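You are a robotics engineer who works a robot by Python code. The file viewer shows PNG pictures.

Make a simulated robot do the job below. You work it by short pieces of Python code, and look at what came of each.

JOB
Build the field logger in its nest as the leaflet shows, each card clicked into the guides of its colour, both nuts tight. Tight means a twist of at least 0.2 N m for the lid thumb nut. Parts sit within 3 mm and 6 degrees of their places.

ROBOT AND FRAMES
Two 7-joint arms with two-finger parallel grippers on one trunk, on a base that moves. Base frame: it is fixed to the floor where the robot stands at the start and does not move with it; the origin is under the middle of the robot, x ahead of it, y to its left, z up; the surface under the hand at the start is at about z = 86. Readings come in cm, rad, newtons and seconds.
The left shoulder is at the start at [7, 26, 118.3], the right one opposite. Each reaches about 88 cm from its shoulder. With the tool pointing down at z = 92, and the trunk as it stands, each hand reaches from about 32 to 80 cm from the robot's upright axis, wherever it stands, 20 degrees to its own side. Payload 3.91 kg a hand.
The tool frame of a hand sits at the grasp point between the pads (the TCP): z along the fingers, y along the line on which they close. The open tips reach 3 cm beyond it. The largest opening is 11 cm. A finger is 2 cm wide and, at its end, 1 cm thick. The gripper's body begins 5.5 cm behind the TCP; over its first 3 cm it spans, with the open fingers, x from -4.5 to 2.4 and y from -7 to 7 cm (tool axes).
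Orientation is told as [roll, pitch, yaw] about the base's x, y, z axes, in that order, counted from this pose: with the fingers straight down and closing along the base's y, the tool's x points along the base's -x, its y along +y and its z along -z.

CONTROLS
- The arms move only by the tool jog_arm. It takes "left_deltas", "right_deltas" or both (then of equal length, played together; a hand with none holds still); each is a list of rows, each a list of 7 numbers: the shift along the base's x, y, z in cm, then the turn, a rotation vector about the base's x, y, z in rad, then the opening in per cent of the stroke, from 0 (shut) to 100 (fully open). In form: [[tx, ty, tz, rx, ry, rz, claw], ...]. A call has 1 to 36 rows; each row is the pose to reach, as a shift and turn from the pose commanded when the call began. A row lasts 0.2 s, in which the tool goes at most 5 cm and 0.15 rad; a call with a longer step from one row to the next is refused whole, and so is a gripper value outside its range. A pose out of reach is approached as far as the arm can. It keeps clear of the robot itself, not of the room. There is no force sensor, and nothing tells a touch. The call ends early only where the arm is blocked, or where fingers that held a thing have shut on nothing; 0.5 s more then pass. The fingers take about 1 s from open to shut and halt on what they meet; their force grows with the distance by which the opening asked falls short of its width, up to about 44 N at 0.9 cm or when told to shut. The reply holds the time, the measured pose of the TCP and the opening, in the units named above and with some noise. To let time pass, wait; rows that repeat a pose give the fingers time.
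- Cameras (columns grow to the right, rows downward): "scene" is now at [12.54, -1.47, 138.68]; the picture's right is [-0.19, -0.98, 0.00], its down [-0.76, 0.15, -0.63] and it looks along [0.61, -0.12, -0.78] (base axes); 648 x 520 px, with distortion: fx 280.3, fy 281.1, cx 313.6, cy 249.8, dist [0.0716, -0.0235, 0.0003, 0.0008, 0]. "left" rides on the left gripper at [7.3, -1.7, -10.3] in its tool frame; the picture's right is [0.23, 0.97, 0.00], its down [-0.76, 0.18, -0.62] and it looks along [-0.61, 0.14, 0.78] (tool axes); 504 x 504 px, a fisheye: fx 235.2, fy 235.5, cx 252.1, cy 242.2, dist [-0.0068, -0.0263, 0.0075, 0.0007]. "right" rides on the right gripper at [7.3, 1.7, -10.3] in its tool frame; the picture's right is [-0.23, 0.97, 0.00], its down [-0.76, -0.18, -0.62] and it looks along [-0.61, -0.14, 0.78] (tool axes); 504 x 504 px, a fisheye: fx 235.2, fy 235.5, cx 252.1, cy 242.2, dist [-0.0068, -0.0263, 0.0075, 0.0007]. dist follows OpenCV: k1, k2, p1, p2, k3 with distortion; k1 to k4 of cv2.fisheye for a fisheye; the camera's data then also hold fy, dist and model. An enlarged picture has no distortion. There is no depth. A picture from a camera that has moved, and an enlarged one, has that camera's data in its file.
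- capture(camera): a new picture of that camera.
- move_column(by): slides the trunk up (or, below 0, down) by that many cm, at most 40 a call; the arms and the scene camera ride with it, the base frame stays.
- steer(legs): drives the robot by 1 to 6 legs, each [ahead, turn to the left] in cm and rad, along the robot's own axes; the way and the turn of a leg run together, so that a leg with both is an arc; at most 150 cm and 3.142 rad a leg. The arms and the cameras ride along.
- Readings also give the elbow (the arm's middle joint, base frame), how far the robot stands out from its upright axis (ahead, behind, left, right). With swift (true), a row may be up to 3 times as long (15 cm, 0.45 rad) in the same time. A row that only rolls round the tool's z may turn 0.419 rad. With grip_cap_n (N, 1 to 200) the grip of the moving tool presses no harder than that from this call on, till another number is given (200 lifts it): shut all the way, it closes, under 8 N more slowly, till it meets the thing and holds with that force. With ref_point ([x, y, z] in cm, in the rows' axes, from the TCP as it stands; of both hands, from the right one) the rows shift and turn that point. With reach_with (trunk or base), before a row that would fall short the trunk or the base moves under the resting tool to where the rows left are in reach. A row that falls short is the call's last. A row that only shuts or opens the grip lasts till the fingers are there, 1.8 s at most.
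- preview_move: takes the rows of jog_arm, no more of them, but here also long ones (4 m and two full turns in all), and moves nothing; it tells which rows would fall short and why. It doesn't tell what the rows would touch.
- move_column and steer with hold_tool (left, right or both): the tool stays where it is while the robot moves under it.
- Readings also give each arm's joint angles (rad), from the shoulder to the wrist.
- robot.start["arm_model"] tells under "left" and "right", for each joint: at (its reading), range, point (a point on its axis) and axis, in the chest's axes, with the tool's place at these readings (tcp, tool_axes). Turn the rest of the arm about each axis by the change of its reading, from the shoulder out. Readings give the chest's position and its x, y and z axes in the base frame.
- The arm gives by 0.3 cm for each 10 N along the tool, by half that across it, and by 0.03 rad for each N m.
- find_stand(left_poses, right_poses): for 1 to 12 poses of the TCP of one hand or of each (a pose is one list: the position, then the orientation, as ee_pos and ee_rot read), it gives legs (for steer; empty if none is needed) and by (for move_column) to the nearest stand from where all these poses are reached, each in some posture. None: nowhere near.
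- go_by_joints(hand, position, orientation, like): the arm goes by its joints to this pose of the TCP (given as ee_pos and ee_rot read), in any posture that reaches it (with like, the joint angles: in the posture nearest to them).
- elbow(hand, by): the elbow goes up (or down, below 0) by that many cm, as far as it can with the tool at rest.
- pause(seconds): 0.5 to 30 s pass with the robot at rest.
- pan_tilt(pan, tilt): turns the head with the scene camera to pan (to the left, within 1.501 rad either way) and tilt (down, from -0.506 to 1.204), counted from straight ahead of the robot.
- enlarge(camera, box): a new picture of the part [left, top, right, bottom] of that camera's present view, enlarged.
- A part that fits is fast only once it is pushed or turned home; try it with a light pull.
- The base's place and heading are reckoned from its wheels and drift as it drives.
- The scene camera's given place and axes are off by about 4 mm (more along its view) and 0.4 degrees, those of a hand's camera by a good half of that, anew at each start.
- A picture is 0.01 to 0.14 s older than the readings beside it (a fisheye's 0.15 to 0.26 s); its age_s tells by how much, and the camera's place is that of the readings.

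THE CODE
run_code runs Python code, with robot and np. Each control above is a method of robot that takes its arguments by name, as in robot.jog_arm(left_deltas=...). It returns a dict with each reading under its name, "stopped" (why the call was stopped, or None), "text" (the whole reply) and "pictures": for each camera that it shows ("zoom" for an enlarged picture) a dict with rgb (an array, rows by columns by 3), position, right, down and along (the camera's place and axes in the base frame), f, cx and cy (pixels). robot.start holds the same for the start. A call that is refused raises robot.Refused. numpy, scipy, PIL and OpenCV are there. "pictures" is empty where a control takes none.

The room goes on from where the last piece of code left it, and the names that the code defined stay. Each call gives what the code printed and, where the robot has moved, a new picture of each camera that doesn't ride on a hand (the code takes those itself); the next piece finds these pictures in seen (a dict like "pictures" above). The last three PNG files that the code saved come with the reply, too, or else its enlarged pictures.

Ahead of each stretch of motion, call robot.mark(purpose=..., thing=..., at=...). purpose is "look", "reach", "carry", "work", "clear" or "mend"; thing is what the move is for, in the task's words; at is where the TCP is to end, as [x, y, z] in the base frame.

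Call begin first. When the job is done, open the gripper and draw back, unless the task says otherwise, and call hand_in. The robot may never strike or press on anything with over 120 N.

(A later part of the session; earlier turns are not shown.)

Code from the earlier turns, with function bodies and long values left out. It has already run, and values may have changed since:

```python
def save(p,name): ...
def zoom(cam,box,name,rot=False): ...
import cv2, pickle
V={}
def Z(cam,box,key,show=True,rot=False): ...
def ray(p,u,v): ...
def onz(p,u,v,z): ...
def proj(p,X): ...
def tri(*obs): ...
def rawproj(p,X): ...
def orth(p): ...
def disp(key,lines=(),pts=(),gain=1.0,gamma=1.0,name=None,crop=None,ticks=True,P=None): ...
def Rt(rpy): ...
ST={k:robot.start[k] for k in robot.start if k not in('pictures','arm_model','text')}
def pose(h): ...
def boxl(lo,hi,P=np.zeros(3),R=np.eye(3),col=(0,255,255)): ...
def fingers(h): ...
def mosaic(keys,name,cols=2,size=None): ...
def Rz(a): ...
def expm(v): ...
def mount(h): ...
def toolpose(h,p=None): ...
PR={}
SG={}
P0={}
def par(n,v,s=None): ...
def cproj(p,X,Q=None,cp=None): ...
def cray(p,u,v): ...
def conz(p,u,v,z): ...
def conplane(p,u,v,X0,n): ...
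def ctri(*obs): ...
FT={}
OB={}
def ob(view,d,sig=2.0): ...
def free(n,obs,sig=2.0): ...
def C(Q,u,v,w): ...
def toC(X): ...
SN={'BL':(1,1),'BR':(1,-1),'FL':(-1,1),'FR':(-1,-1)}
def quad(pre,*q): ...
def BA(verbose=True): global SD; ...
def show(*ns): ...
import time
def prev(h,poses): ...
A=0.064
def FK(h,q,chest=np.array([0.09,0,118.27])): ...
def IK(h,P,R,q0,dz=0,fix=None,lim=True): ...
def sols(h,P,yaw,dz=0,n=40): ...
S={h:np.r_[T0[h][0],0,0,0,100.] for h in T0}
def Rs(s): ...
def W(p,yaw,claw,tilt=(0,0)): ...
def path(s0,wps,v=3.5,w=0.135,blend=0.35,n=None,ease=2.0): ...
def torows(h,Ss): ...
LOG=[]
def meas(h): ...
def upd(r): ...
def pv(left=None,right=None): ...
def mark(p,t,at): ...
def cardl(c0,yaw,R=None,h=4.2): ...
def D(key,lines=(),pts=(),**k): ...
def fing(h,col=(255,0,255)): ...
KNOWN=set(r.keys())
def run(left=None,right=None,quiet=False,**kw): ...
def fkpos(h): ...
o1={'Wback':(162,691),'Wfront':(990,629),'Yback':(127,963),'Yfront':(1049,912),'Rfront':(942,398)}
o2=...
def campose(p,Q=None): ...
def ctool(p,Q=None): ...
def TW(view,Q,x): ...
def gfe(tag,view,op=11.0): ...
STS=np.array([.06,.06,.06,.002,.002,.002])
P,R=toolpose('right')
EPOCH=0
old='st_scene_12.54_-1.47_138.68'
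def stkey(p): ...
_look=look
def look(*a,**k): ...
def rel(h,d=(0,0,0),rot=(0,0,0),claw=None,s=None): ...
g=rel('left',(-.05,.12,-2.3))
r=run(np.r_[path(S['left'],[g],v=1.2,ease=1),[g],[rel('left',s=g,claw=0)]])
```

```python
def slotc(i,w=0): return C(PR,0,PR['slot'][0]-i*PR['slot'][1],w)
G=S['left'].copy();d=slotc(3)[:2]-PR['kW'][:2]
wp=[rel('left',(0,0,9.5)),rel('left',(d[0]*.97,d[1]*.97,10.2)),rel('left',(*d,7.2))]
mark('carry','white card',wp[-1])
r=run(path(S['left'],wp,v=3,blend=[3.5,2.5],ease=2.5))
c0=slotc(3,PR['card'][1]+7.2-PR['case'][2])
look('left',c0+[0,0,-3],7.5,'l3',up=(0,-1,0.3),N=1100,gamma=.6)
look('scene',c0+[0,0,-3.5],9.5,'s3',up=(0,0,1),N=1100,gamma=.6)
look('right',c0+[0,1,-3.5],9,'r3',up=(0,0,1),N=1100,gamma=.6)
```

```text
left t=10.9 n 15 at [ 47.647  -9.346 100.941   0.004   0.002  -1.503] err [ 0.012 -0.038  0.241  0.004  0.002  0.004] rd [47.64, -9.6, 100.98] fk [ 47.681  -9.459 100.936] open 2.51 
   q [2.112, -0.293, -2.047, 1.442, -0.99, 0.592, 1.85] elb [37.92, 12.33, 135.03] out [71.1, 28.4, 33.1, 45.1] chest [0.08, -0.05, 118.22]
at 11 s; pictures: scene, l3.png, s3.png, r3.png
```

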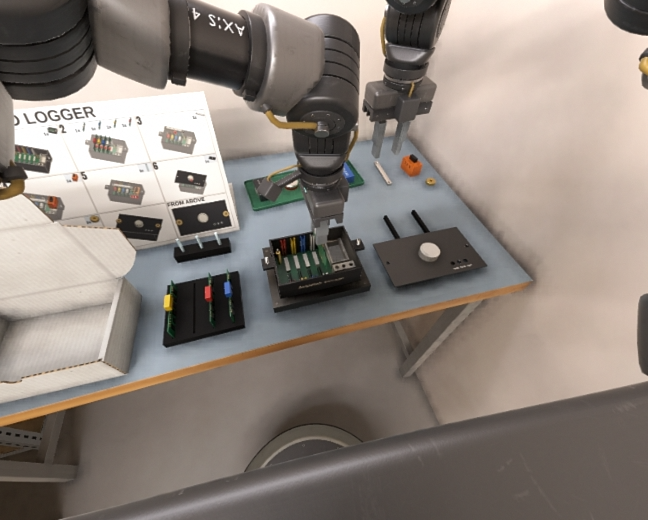

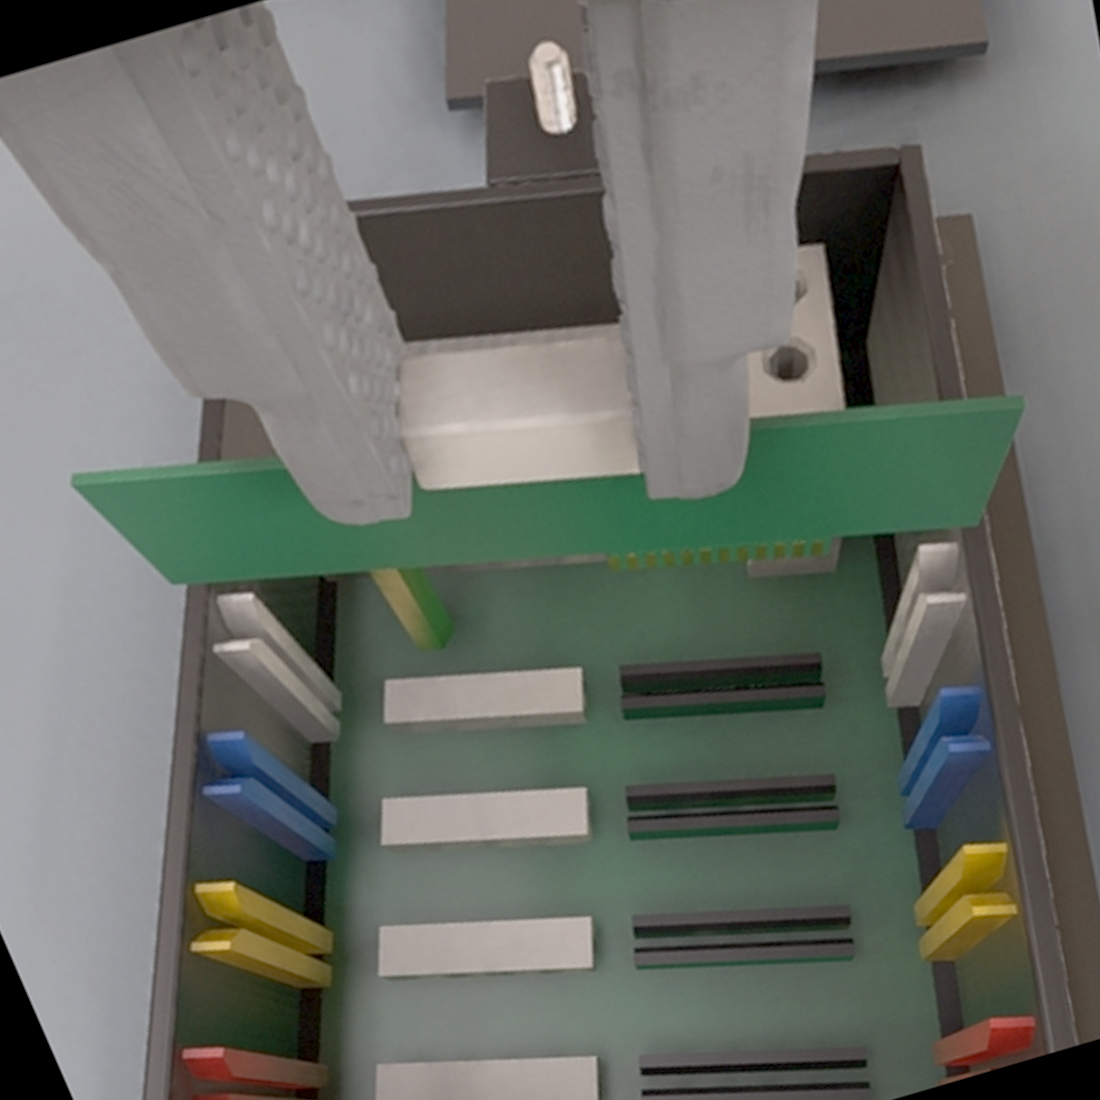

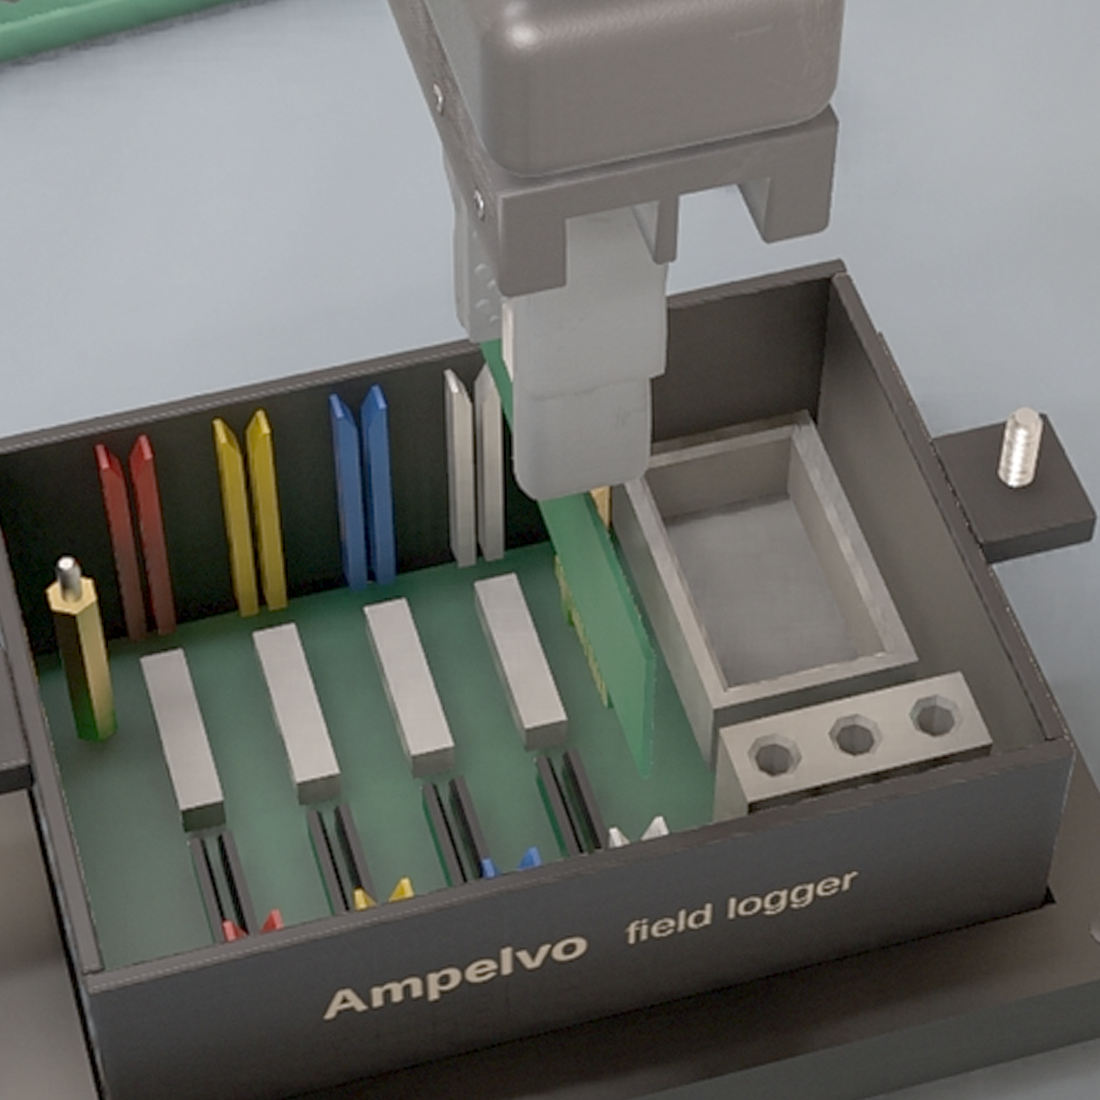

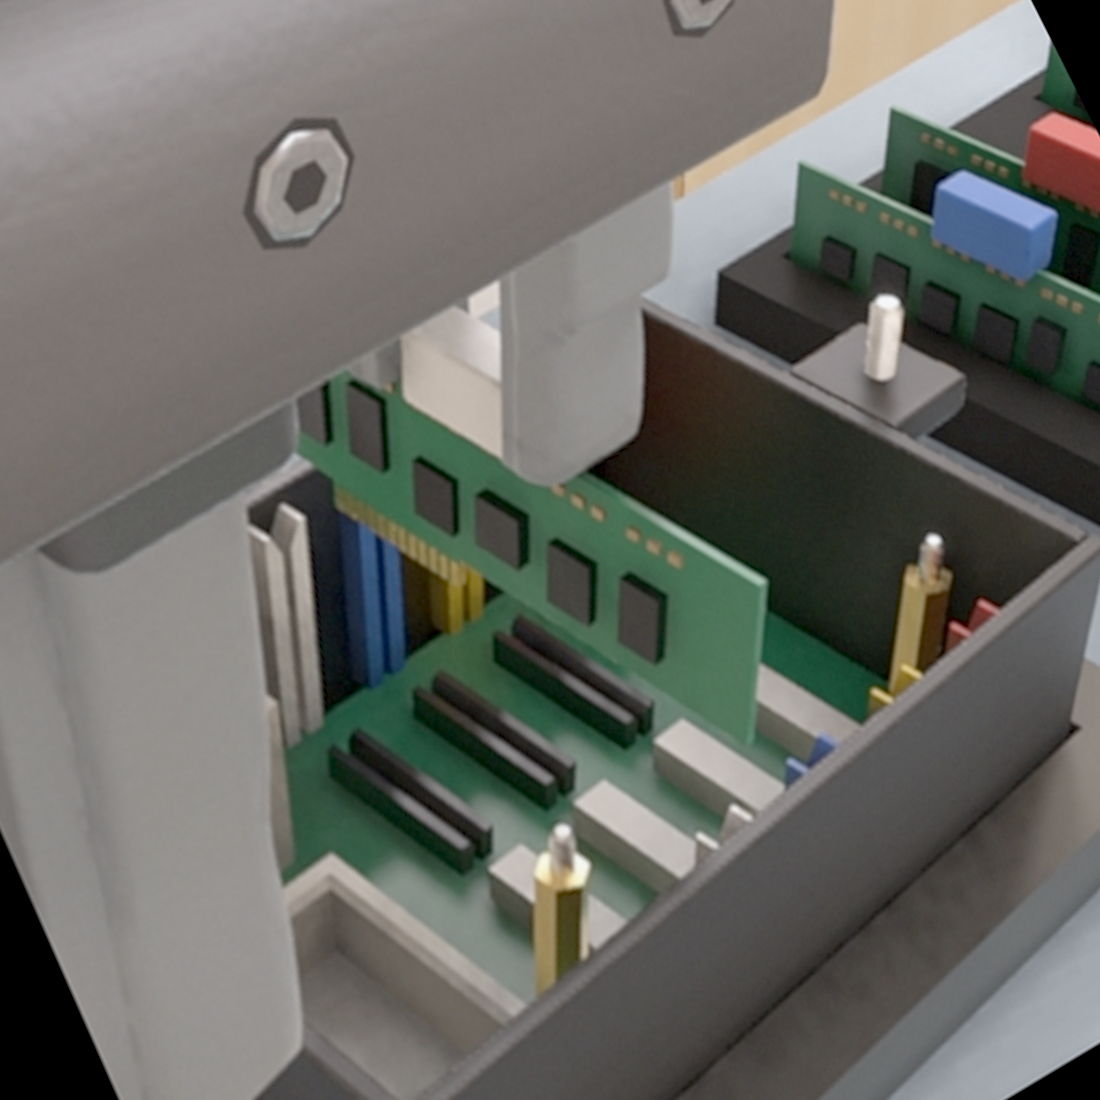

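```python
def BA(names=None,views=None,verbose=True,its=6):
    obs={k:v for k,v in OB.items() if views is None or k[0] in views}
    sts=[]
    for (v,n) in obs:
        k=stkey(V[v])
        if k not in PR: par(k,np.zeros(6),STS)
        if k not in sts:sts.append(k)
    names=list(PR) if names is None else [n for n in names if n!='st']+(sts if 'st' in names else [])
    sz=[len(PR[n]) for n in names];off=np.cumsum([0]+sz)
    x0=np.concatenate([PR[n] for n in names]);m=np.concatenate([P0[n] for n in names]);s=np.concatenate([SG[n] for n in names])
    byv={}
    for (v,n),(uv,sg) in obs.items():byv.setdefault(v,[]).append((n,uv,sg))
    byv={v:([t[0] for t in L],np.array([t[1] for t in L]),np.array([t[2] for t in L])[:,None]) for v,L in byv.items()}
    class Tr(dict):
        used=set()
        def __getitem__(s,k):Tr.used.add(k);return dict.__getitem__(s,k)
        def get(s,k,d=None):Tr.used.add(k);return dict.get(s,k,d)
    def un(x):return {**PR,**{n:x[off[i]:off[i+1]].copy() for i,n in enumerate(names)}}
    def rv(v,Q):
        ns,uv,sg=byv[v];r=((cproj(V[v],np.array([FT[n](Q) for n in ns]),Q)-uv)/sg).ravel()
        return np.sign(r)*np.sqrt(8*(np.sqrt(1+r*r/4)-1))
    dep={};ro={};o=0
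    for v in byv:
        Tr.used=set();n_=len(rv(v,Tr(PR)));dep[v]=set(Tr.used);ro[v]=slice(o,o+n_);o+=n_
    def res(x):
        Q=un(x);return np.concatenate([rv(v,Q) for v in byv]+[(x-m)/s])
    x=x0.copy()
    for it in range(its):
        r=res(x);J=np.zeros((len(r),len(x)));J[o:]=np.diag(1/s);Q=un(x)
        for i,n in enumerate(names):
            for j in range(sz[i]):
                Q[n][j]+=1e-5
                for v in byv:
                    if n in dep[v]:J[ro[v],off[i]+j]=(rv(v,Q)-r[ro[v]])/1e-5
                Q[n][j]-=1e-5
        dx=np.linalg.solve(J.T@J,-J.T@r);a=1
        while a>0.05 and (res(x+a*dx)**2).sum()>(r**2).sum():a/=2
        x+=a*dx
        if abs(a*dx).max()<5e-4:break
    sd=np.sqrt(np.diag(np.linalg.inv(J.T@J)))
    for i,n in enumerate(names):PR[n]=x[off[i]:off[i+1]].copy();SD[n]=sd[off[i]:off[i+1]]
    for v,(ns,uv,sg) in byv.items():
        if verbose is True or (verbose and v in verbose):
            e=cproj(V[v],np.array([FT[n](PR) for n in ns]))-uv;en=np.linalg.norm(e,axis=1)
            print(v,len(ns),'rms %.1f'%np.sqrt((en**2).mean()),[(n,np.round(q,1).tolist()) for n,q,t,g in zip(ns,e,en,sg[:,0]) if t>2.2*g],end='; ')
    print()
STATIC=set(n for n in FT if n[:2] in('cB','cF','g0','g1','g2','g3','gi','go','pb','po','pi','h0','h1','h2','nF','nB','st'))
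def autoreg(new,ref,feats=None,half=22,srch=30,thr=.85,sig=2.0):
    a,b=V[new],V[ref];ga=cv2.cvtColor(a['rgb'],cv2.COLOR_RGB2GRAY).astype(np.float32)**.6;gb=cv2.cvtColor(b['rgb'],cv2.COLOR_RGB2GRAY).astype(np.float32)**.6
    cnt=0;tot=0
    for (v,n),(uv,sg) in list(OB.items()):
        if v!=ref or n not in (feats or STATIC):continue
        X=FT[n](PR);X=conz(b,*uv,X[2]);q=cproj(a,X);c=np.round(q).astype(int);N=ga.shape[0];m=half+srch
        if (c<m).any() or (c>=N-m).any():continue
        tot+=1;Xs=X+np.array([[.3,.3,0],[.3,-.3,0],[-.3,.3,0],[-.3,-.3,0]])
        H=cv2.getPerspectiveTransform(cproj(b,Xs).astype(np.float32),(cproj(a,Xs)-q+half).astype(np.float32))
        T=cv2.warpPerspective(gb,H,(2*half+1,2*half+1))
        M=cv2.matchTemplate(ga[c[1]-m:c[1]+m+1,c[0]-m:c[0]+m+1],T,cv2.TM_CCOEFF_NORMED);j,i=np.unravel_index(M.argmax(),M.shape)
        if M[j,i]<thr or min(i,j)<1 or max(i,j)>=2*srch:continue
        di=.5*(M[j,i-1]-M[j,i+1])/(M[j,i-1]-2*M[j,i]+M[j,i+1]);dj=.5*(M[j-1,i]-M[j+1,i])/(M[j-1,i]-2*M[j,i]+M[j+1,i])
        OB[(new,n)]=(c+np.array([i+di,j+dj])-srch,sig);cnt+=1
    print('auto',new,cnt,'/',tot)
def stkey(p):
    if 'sk' not in p:p['sk']='st_'+p['cam']+'_%.1f'%ST['clock']
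    return p['sk']
for k in('l3','s3','r3'):V[k].pop('sk');stkey(V[k])
def gd(i,side,Ro,Ri,Lo,Li): return {'go%d%sR'%(i,side):Ro,'gi%d%sR'%(i,side):Ri,'go%d%sL'%(i,side):Lo,'gi%d%sL'%(i,side):Li}
ob('l3',{'cFR':(920,144),'studR':(548,56),'h0':(789,360),'pbFR':(824,243),**quad('g3',(384,725),(384,680),(586,712),(583,668)),**quad('g2',(381,846),(381,799),(590,835),(587,787)),**quad('g1',(378,977),(379,927),(595,968),(592,917)),**quad('g0',None,(376,1064),None,(598,1056)),
**gd(3,'B',(219,598),(252,596),(215,648),(250,645)),**gd(3,'F',(957,546),(918,548),(965,597),(926,599)),**gd(2,'B',(208,737),(244,735),(204,791),(240,789)),**gd(2,'F',(981,691),(941,693),(990,745),(950,747)),**gd(1,'B',(195,888),(234,886),(191,946),(230,944)),**gd(1,'F',(1007,848),(965,850),(1016,909),(974,911))})
autoreg('s3','s_c');autoreg('r3','r1',srch=45)
par('cardh',[3.4])
def Rcase(Q):return Rz(Q['case'][3])
def body(tag,x0,feats):
    """pose in case axes: u,v,w, rotvec"""
    par(tag,x0,[2,2,2,.1,.1,.1])
    for n,f in feats.items():FT[tag+n]=lambda Q,f=f:C(Q,*(Q[tag][:3]+expm(Q[tag][3:])@np.array(f(Q))))
CF={e+z+s:(lambda Q,a=a,b=b,c=c:[a*Q['card'][0],c*.08,-b*Q['cardh'][0]]) for e,a in(('B',1),('F',-1)) for z,b in(('t',0),('b',1)) for s,c in(('L',1),('C',0),('R',-1))}
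body('W3',[0,-1,4.8,0,0,0],CF)
ob('l3',{'W3BtC':(72,480),'W3FtC':(1024,401),'W3BbL':(172,584),'W3FbL':(979,524)});ob('s3',{'W3FtC':(651,653),'W3FbC':(645,777)});ob('r3',{'W3BtC':(765,581),'W3BbC':(751,742)})
t=time.time();BA(verbose=['l3','s3','r3']);print(time.time()-t);np.set_printoptions(precision=4)
show('scene','left','right','case','cdim','slot','guide','grey','card','cardh','W3','post',*[stkey(V[k]) for k in('l3','s3','r3')]);np.set_printoptions(precision=3)
```

```text
auto s3 33 / 36
auto r3 13 / 27
l3 46 rms 11.8 [('h0', [7.3, 78.5]), ('W3BtC', [4.3, -2.9]), ('W3BbL', [5.7, -1.9])]; s3 35 rms 1.7 [('W3FtC', [-3.0, 3.9])]; r3 15 rms 18.3 [('cFL', [-34.3, -25.8]), ('studL', [16.5, -1.5]), ('postL', [17.8, -1.3]), ('postR', [16.2, -3.5]), ('poFL', [15.4, -3.4]), ('g1FL', [15.2, -3.3]), ('g1FR', [15.2, -2.6]), ('g2FL', [14.9, -1.3]), ('g2FR', [14.4, -2.3]), ('g3FL', [16.1, -2.4]), ('g3FR', [14.8, -1.4]), ('go3FL', [14.4, -4.8]), ('gi3FL', [12.6, -5.4]), ('W3BtC', [10.9, -0.6]), ('W3BbC', [10.8, 0.7])]; 
0.6161470413208008
scene [ 0.2271 -0.2117 -0.0087 -0.0064 -0.0041 -0.0024] +- [0.0813 0.0908 0.0899 0.0022 0.002  0.002 ]
left [ 0.0249 -0.0374  0.1612  0.002   0.0058  0.001 ] +- [0.0192 0.0371 0.0512 0.0012 0.0014 0.0012]
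right [-0.1226 -0.0282 -0.0311 -0.0033 -0.0022  0.0025] +- [0.0175 0.0371 0.0538 0.0009 0.001  0.0012]
case [47.6171 -8.3542 92.7876  0.064 ] +- [0.0474 0.0454 0.0746 0.0008]
cdim [5.9079 8.439 ] +- [0.0126 0.0127]
slot [5.598  2.1983] +- [0.014  0.0044]
guide [ 5.0061  5.5528  0.3933 -0.2281] +- [0.0133 0.0141 0.0059 0.0291]
grey [ 4.0215  0.3562  0.4219 -4.8079] +- [0.0128 0.0101 0.0048 0.0217]
card [ 5.4704 90.3017  1.3108  0.4903  1.2695] +- [0.0078 0.0742 0.0104 0.01   0.0227]
cardh [3.185] +- [0.0374]
W3 [ 0.0176 -1.0141  4.7842  0.0024  0.0077 -0.0016] +- [0.0154 0.0222 0.0334 0.008  0.0039 0.0027]
post [ 3.2951  7.0826 -2.6037 -0.6928] +- [0.0182 0.0224 0.0248 0.0272]
st_left_10.9 [ 0.0483  0.0385  0.0347 -0.0015 -0.0016  0.0003] +- [0.046  0.0458 0.0454 0.0011 0.0013 0.0015]
st_scene_10.9 [ 0.0047 -0.0101  0.0053  0.0007  0.0009  0.0007] +- [0.0592 0.0589 0.0593 0.0019 0.0019 0.0019]
st_right_10.9 [-0.0527 -0.0281 -0.0394  0.0021  0.0058 -0.    ] +- [0.0457 0.0456 0.0452 0.0009 0.0011 0.0015]
at 11 s; pictures: none, as the robot has not moved
```

```python
OB[('l3','h1')]=OB.pop(('l3','h0'));del OB[('r3','cFL')]
def prune(v,thr=6):
    ks=[k for k in OB if k[0]==v and k[1] in STATIC]
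    if not ks:return
    e=np.array([cproj(V[v],FT[k[1]](PR))-OB[k][0] for k in ks]);e-=np.median(e,0)
    for k,x in zip(ks,e):
        if np.linalg.norm(x)>thr:del OB[k]
def show(*ns):
    for n in ns:print(n,np.round(PR[n],4).tolist(),'+-',np.round(SD[n],3).tolist())
BA(verbose=['l3','s3','r3','r1','l1'],its=25)
show('scene','left','right','case','cdim','slot','guide','grey','card','cardh','W3','post',*[stkey(V[k]) for k in('l3','s3','r3','r1')])
print('inner wall',toC(conz('l3',899,165,PR['case'][2])),toC(conz('l3',1040,1030,PR['case'][2])),toC(conz('l3',168,1090,PR['case'][2])),toC(conz('l3',145,1090,PR['case'][2])))
```

```text
l1 8 rms 2.7 []; r1 33 rms 6.2 [('cFL', [-11.1, 0.6]), ('cBL', [-2.7, -3.6]), ('studL', [-6.0, 0.6]), ('poFL', [-3.0, 3.3]), ('Bfront', [-9.3, 1.4]), ('Rfront', [-9.5, 0.2]), ('Wfront', [-10.4, -1.1]), ('g0FR', [-3.5, 2.7]), ('g3FR', [-3.0, 3.4]), ('gi0FL', [-8.6, 0.9]), ('gi0FR', [-7.1, -0.0]), ('go1FL', [-7.0, 1.4]), ('gi1FL', [-8.3, 0.8]), ('go2FL', [-6.6, 1.0]), ('gi2FL', [-8.0, 1.0]), ('go3FL', [-6.4, 2.1]), ('gi3FL', [-7.8, 1.8])]; l3 46 rms 1.8 [('W3BtC', [4.3, -2.9]), ('W3BbL', [5.7, -1.8])]; s3 35 rms 1.6 [('W3FtC', [-2.9, 3.7])]; r3 14 rms 14.7 [('studL', [16.0, -1.7]), ('postL', [17.5, -1.4]), ('postR', [16.0, -3.3]), ('poFL', [15.0, -3.5]), ('g1FL', [14.8, -3.5]), ('g1FR', [14.8, -2.7]), ('g2FL', [14.5, -1.4]), ('g2FR', [14.1, -2.3]), ('g3FL', [15.8, -2.4]), ('g3FR', [14.4, -1.4]), ('go3FL', [13.8, -4.9]), ('gi3FL', [12.0, -5.5]), ('W3BtC', [10.5, -0.6]), ('W3BbC', [10.5, 0.6])]; 
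scene [0.2196, -0.198, -0.0078, -0.006, -0.0039, -0.0023] +- [0.081, 0.091, 0.09, 0.002, 0.002, 0.002]
left [0.0271, -0.042, 0.1556, 0.0016, 0.0058, 0.0009] +- [0.019, 0.037, 0.051, 0.001, 0.001, 0.001]
right [-0.1238, -0.032, -0.0364, -0.0034, -0.0023, 0.0027] +- [0.018, 0.037, 0.054, 0.001, 0.001, 0.001]
case [47.6218, -8.3598, 92.8051, 0.0641] +- [0.047, 0.045, 0.075, 0.001]
cdim [5.9167, 8.4359] +- [0.013, 0.013]
slot [5.5973, 2.1983] +- [0.014, 0.004]
guide [5.0052, 5.5517, 0.3933, -0.2399] +- [0.013, 0.014, 0.006, 0.029]
grey [4.0235, 0.3589, 0.4221, -4.8207] +- [0.013, 0.01, 0.005, 0.022]
card [5.471, 90.3046, 1.3108, 0.4902, 1.2705] +- [0.008, 0.074, 0.01, 0.01, 0.023]
cardh [3.1844] +- [0.037]
W3 [0.0194, -1.0134, 4.7702, 0.0022, 0.0076, -0.0017] +- [0.015, 0.022, 0.033, 0.008, 0.004, 0.003]
post [3.2987, 7.0829, -2.6018, -0.7081] +- [0.018, 0.022, 0.025, 0.027]
st_left_10.9 [0.0541, 0.0317, 0.0364, -0.0016, -0.0014, 0.0002] +- [0.046, 0.046, 0.045, 0.001, 0.001, 0.002]
st_scene_10.9 [0.0044, -0.0097, 0.005, 0.0006, 0.0009, 0.0007] +- [0.059, 0.059, 0.059, 0.002, 0.002, 0.002]
st_right_10.9 [-0.0581, -0.0216, -0.0408, 0.0018, 0.0056, -0.0002] +- [0.046, 0.046, 0.045, 0.001, 0.001, 0.001]
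st_right_10.9 [-0.0581, -0.0216, -0.0408, 0.0018, 0.0056, -0.0002] +- [0.046, 0.046, 0.045, 0.001, 0.001, 0.001]
inner wall [-5.533 -8.065  0.   ] [-5.576  5.272  0.   ] [5.63  5.641 0.   ] [5.946 5.632 0.   ]
at 11 s; pictures: none, as the robot has not moved
```

```python
for k,p in V.items():
    if k in('l3','s3','r3') or 'Rc' not in p:continue
    p['sk']='st_scene_0' if p['cam']=='scene' else 'st_'+p['cam']+'_%.2f_%.2f_%.2f'%tuple(p['position'])
BA(verbose=['l3','s3','r3','r1','l1'],its=25)
show('scene','left','right','case','cdim','slot','guide','grey','card','cardh','W3','post',*[n for n in PR if n.startswith('st_')])
def Cl(L):return [(np.array([C(PR,*x) for x in l]),c) for l,c in L]
def bodypose(tag):return C(PR,*PR[tag][:3]),Rcase(PR)@expm(PR[tag][3:])
P,R=bodypose('W3');L=boxl([-5.48,-.08,-PR['cardh'][0]],[5.48,.08,0],P,R)+Cl(boxl([-5.6,-8.13,-.01],[5.6,8.13,0],col=(255,255,0)))
D('l3',L,gamma=.6);D('s3',L,gamma=.6,crop=(450,550,800,900))
```

```text
l1 8 rms 1.4 []; r1 33 rms 1.6 []; l3 46 rms 1.1 []; s3 35 rms 1.7 [('piFR', [4.5, -0.5]), ('W3FtC', [-2.6, 3.8])]; r3 14 rms 1.3 []; 
scene [0.086, -0.1567, -0.0218, -0.0062, -0.0014, -0.0031] +- [0.084, 0.087, 0.097, 0.002, 0.002, 0.002]
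left [0.0438, -0.0689, 0.088, -0.002, 0.0043, -0.0003] +- [0.019, 0.039, 0.064, 0.002, 0.001, 0.001]
right [-0.1366, -0.0216, -0.1317, -0.0009, -0.0024, 0.0005] +- [0.019, 0.039, 0.067, 0.001, 0.001, 0.001]
case [47.6081, -8.4004, 92.7628, 0.0648] +- [0.033, 0.032, 0.071, 0.001]
cdim [5.9176, 8.4495] +- [0.014, 0.015]
slot [5.5864, 2.197] +- [0.015, 0.005]
guide [5.0232, 5.5735, 0.3988, -0.2911] +- [0.014, 0.015, 0.006, 0.028]
grey [4.0259, 0.3638, 0.4216, -4.8228] +- [0.013, 0.01, 0.005, 0.022]
card [5.4837, 90.2633, 1.3121, 0.4894, 1.276] +- [0.01, 0.072, 0.01, 0.01, 0.023]
cardh [3.1825] +- [0.036]
W3 [0.0292, -0.9567, 4.8167, -0.001, 0.0013, 0.004] +- [0.015, 0.021, 0.034, 0.007, 0.004, 0.003]
post [3.2917, 7.0903, -2.5943, -0.6809] +- [0.017, 0.023, 0.023, 0.026]
st_right_28.67_-12.67_133.06 [-0.0225, 0.0323, -0.0706, 0.0001, 0.003, -0.0033] +- [0.048, 0.045, 0.041, 0.001, 0.002, 0.001]
st_left_46.21_25.87_122.73 [-0.0309, 0.0115, -0.0274, -0.0002, -0.0003, 0.0013] +- [0.046, 0.048, 0.041, 0.001, 0.002, 0.001]
st_left_40.79_23.60_106.07 [0.0481, 0.0269, 0.0278, 0.0003, -0.0005, -0.0001] +- [0.039, 0.041, 0.042, 0.002, 0.002, 0.002]
st_right_68.44_-27.18_118.20 [-0.0415, -0.1141, 0.0441, 0.0006, 0.0016, 0.0071] +- [0.048, 0.044, 0.049, 0.001, 0.002, 0.001]
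st_scene_0 [-0.0055, -0.0131, 0.0184, 0.0005, 0.0005, 0.0003] +- [0.052, 0.054, 0.053, 0.001, 0.001, 0.001]
st_scene_10.9 [0.0096, 0.0089, -0.0141, -0.0001, 0.0004, 0.0003] +- [0.053, 0.054, 0.053, 0.002, 0.001, 0.001]
st_right_10.9 [-0.0253, 0.0472, 0.0745, 0.0015, 0.0021, -0.0021] +- [0.048, 0.047, 0.05, 0.002, 0.002, 0.002]
st_left_10.9 [0.0683, 0.0006, -0.052, -0.0003, -0.0005, -0.0006] +- [0.034, 0.036, 0.036, 0.002, 0.002, 0.001]
at 11 s; pictures: l3.png, s3.png
```

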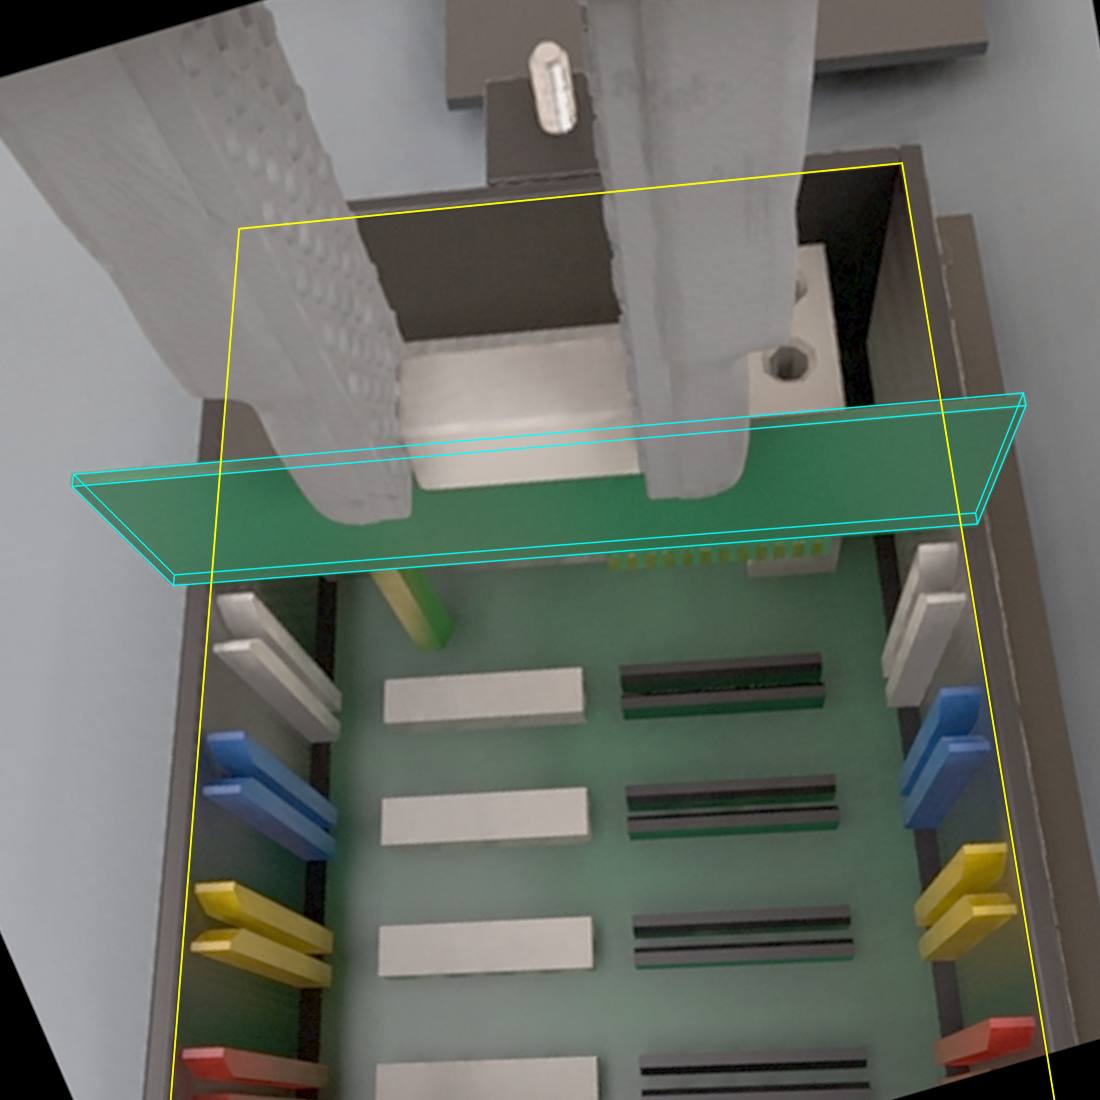

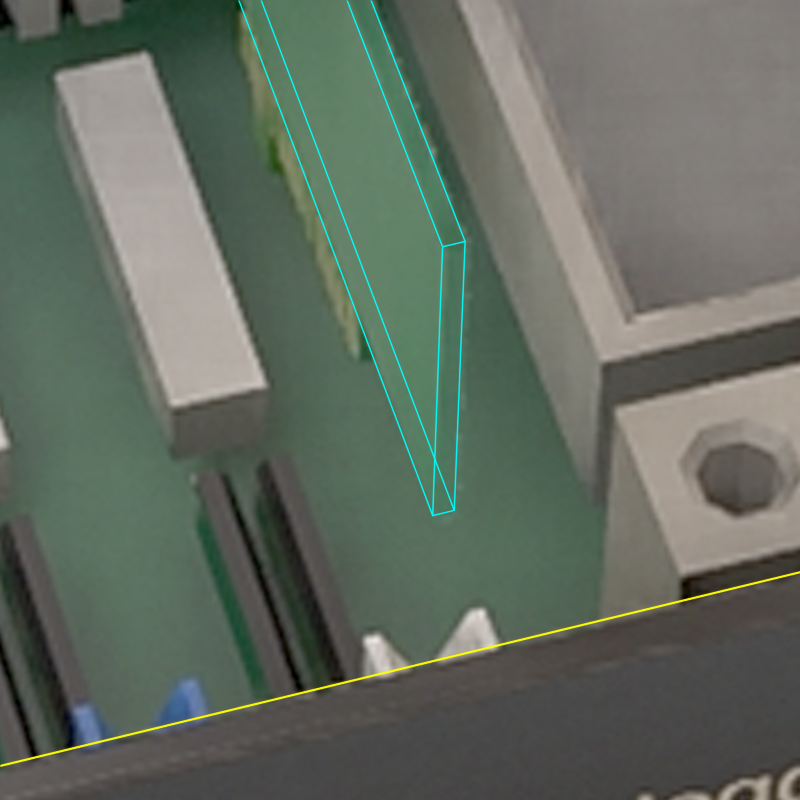

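```python
H=S['left'].copy()
wp=[rel('left',(-.03,-.04,-1),(0,0,-.003)),rel('left',(-.03,-.04,-3.5),(0,0,-.003))]
mark('carry','white card',rel('left',(0,0,-6.45)))
r=run(path(S['left'],wp,v=.8,ease=1.5))
def views(n,i,w=-1):
    c0=slotc(i,w)
    look('left',c0,7.5,'l%d'%n,up=(0,-1,0.3),N=1100,gamma=.6)
    look('scene',C(PR,0,0,-1),9.5,'s%d'%n,up=(0,0,1),N=1100,show=False)
    look('right',C(PR,0,1,-1),9,'r%d'%n,up=(0,0,1),N=1100,gamma=.6)
views(4,3)
```

```text
left t=12.5 n 6 at [47.761 -9.337 97.143  0.003  0.001 -1.502] err [ 0.157  0.011 -0.057  0.003  0.001  0.007] rd [47.54, -9.36, 97.33] fk [47.614 -9.428 97.174] open 2.51 
   q [2.037, -0.304, -2.072, 1.447, -0.976, 0.518, 1.861] elb [39.1, 11.92, 132.92] out [71.1, 28.4, 33.1, 45.1] chest [0.1, -0.03, 118.22]
at 13 s; pictures: scene, l4.png, r4.png
```

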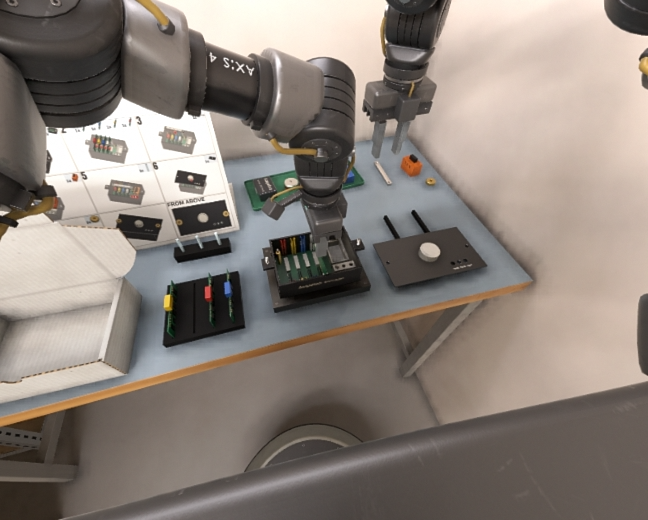

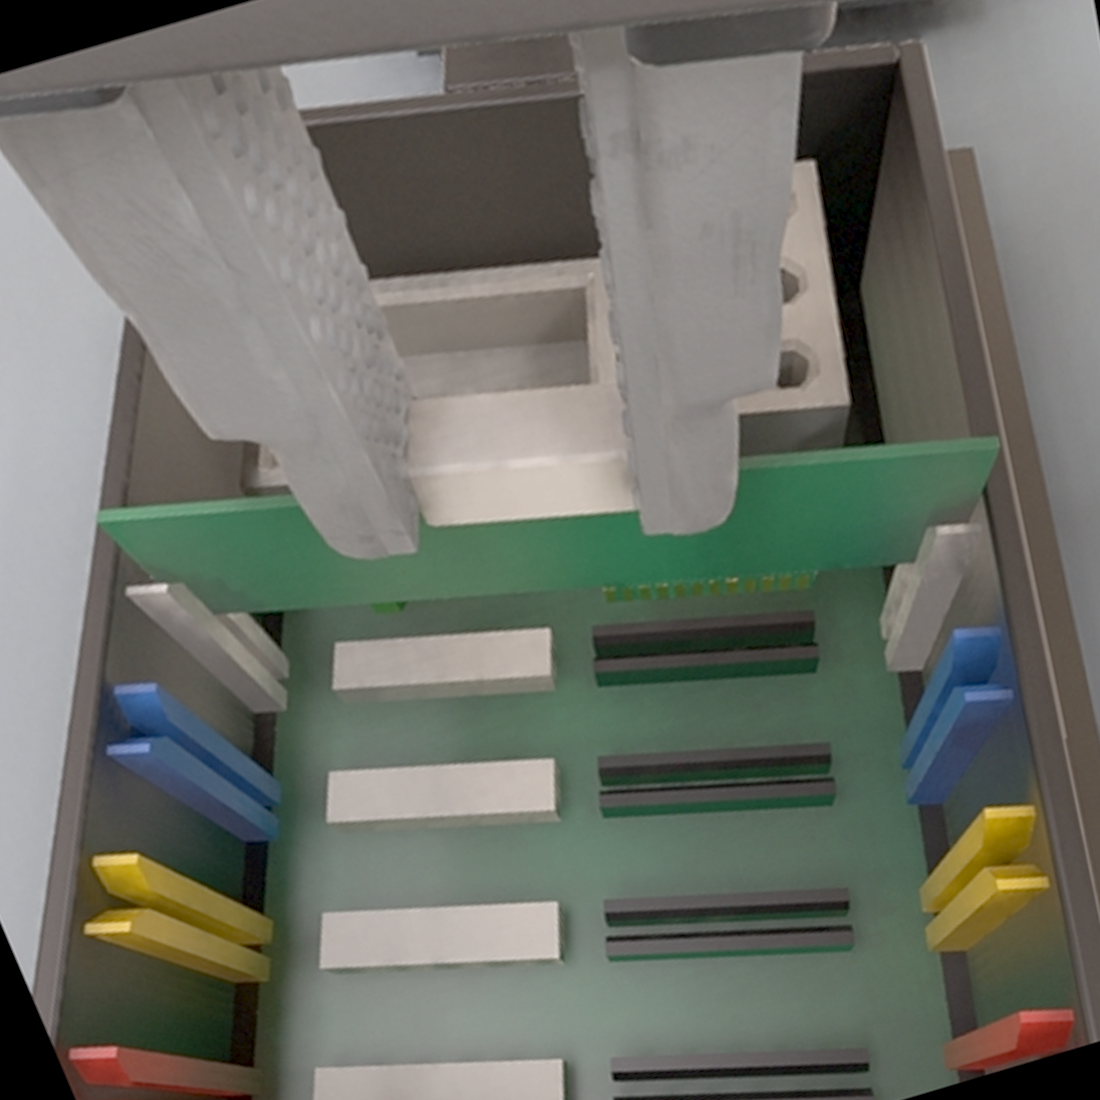

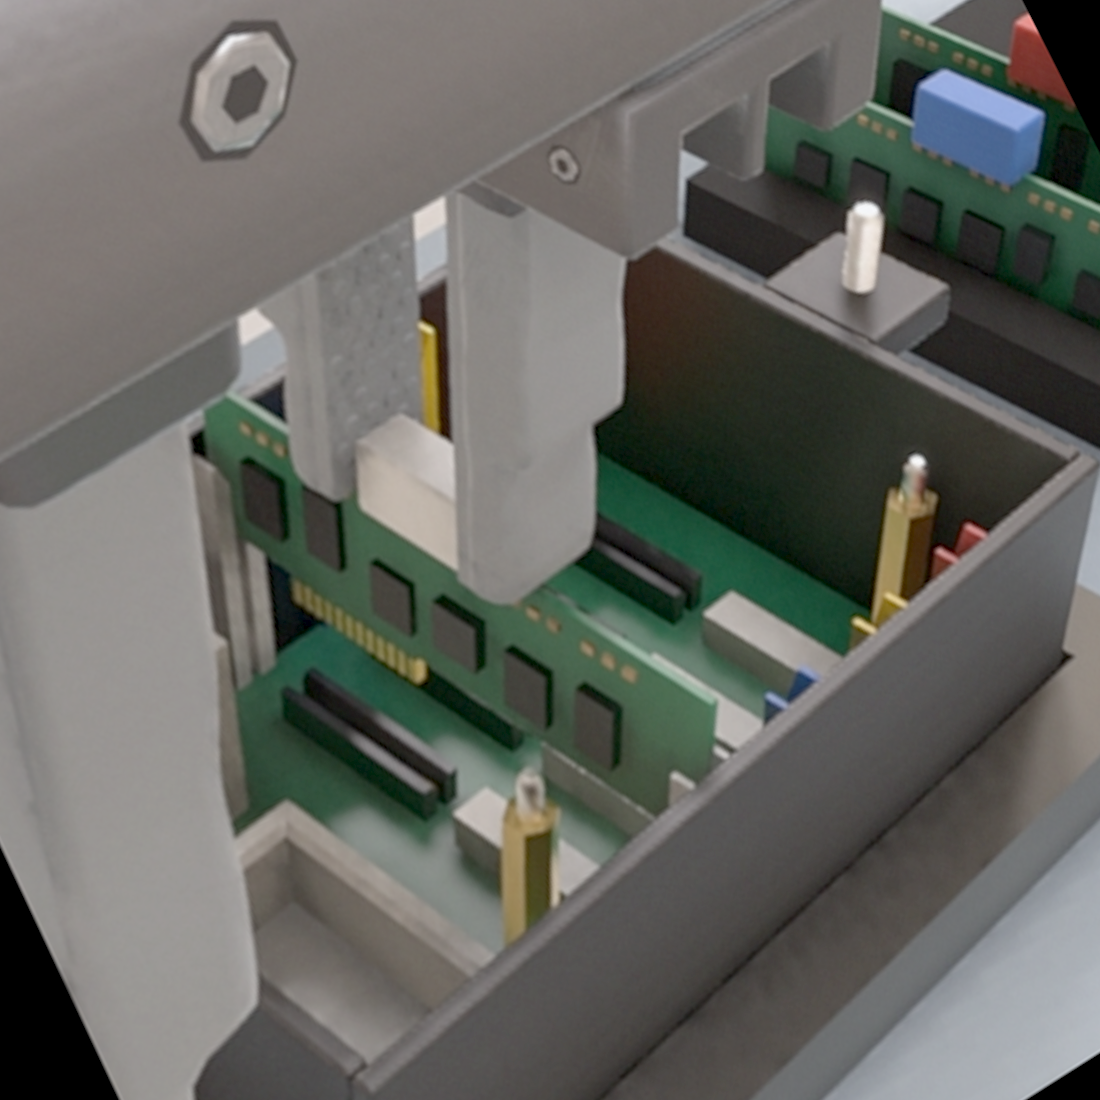

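```python
g=rel('left',(0,0,-3.5));mark('work','white card',rel('left',(0,0,-2.76)))
zs=[-.5,-1.2,-1.8,-2.3,-2.7,-3.0,-3.3,-3.5,-3.5]
r=run([rel('left',(0,0,z)) for z in zs])
views(5,3,-2)
```

```text
left t=14.4 n 9 at [47.421 -9.385 94.418  0.001 -0.002 -1.503] err [-0.184 -0.037  0.718  0.001 -0.002  0.007] rd [47.58, -9.45, 94.42] fk [47.527 -9.327 94.479] open 2.51 
   q [1.955, -0.304, -2.066, 1.429, -1.005, 0.442, 1.836] elb [40.27, 12.01, 130.51] out [70.9, 28.4, 33.2, 45.1] chest [-0.2, 0.11, 118.4]
at 14 s; pictures: scene, l5.png, r5.png
```

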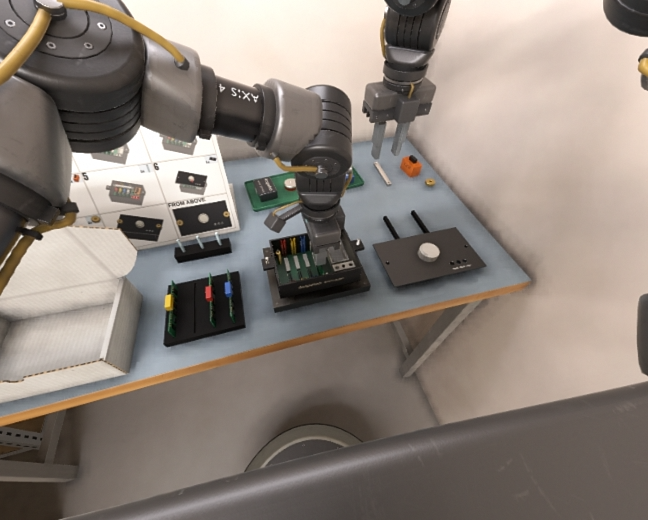

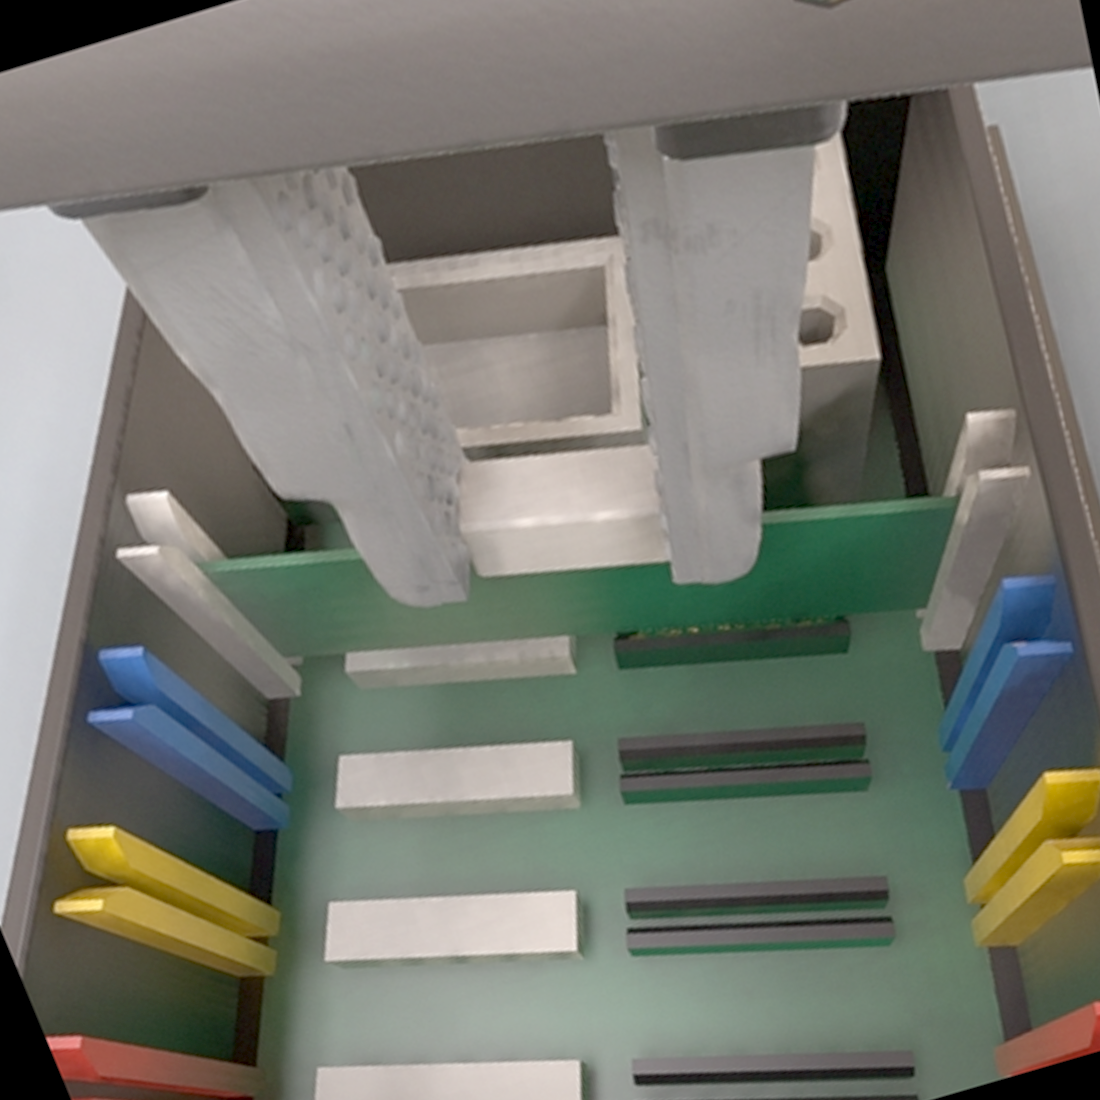

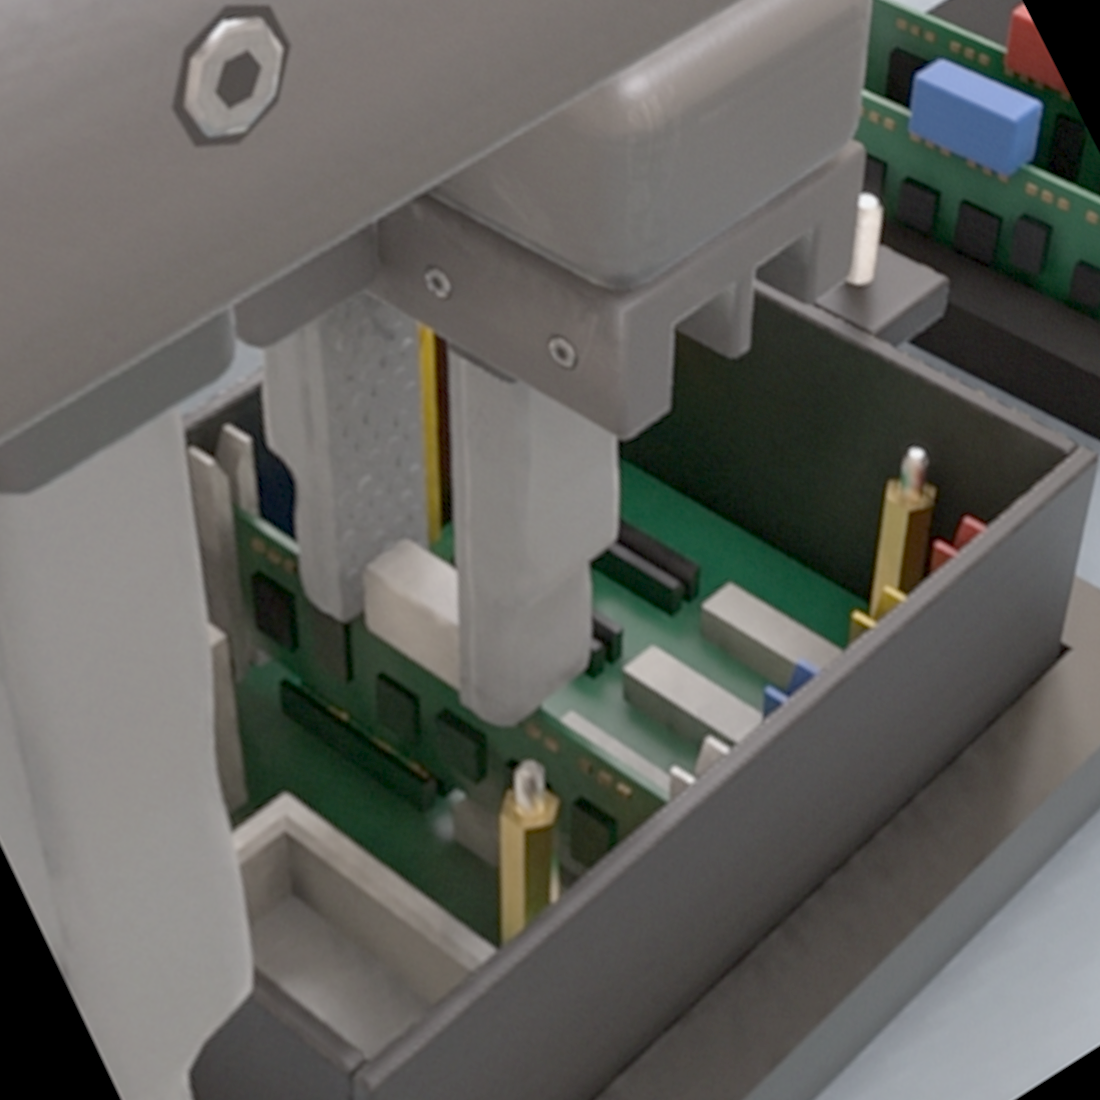

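```python
mark('work','white card',rel('left',(0,0,1.25)))
r=run([rel('left',(0,0,z)) for z in(.4,.7,.9,1.1,1.25)],grip_cap_n=1.5)
views(6,3,-2)
```

```text
left t=15.9 n 5 at [47.476 -9.38  94.826 -0.001  0.004 -1.508] err [-0.129 -0.033 -0.124 -0.001  0.004  0.002] rd [47.65, -9.38, 94.8] fk [47.406 -9.388 94.813] open 2.56 
   q [1.962, -0.302, -2.058, 1.431, -1.012, 0.454, 1.829] elb [40.18, 12.24, 130.52] out [71.1, 28.4, 33.1, 45.1] chest [-0.09, 0.03, 118.4]
at 16 s; pictures: scene, l6.png, r6.png
```

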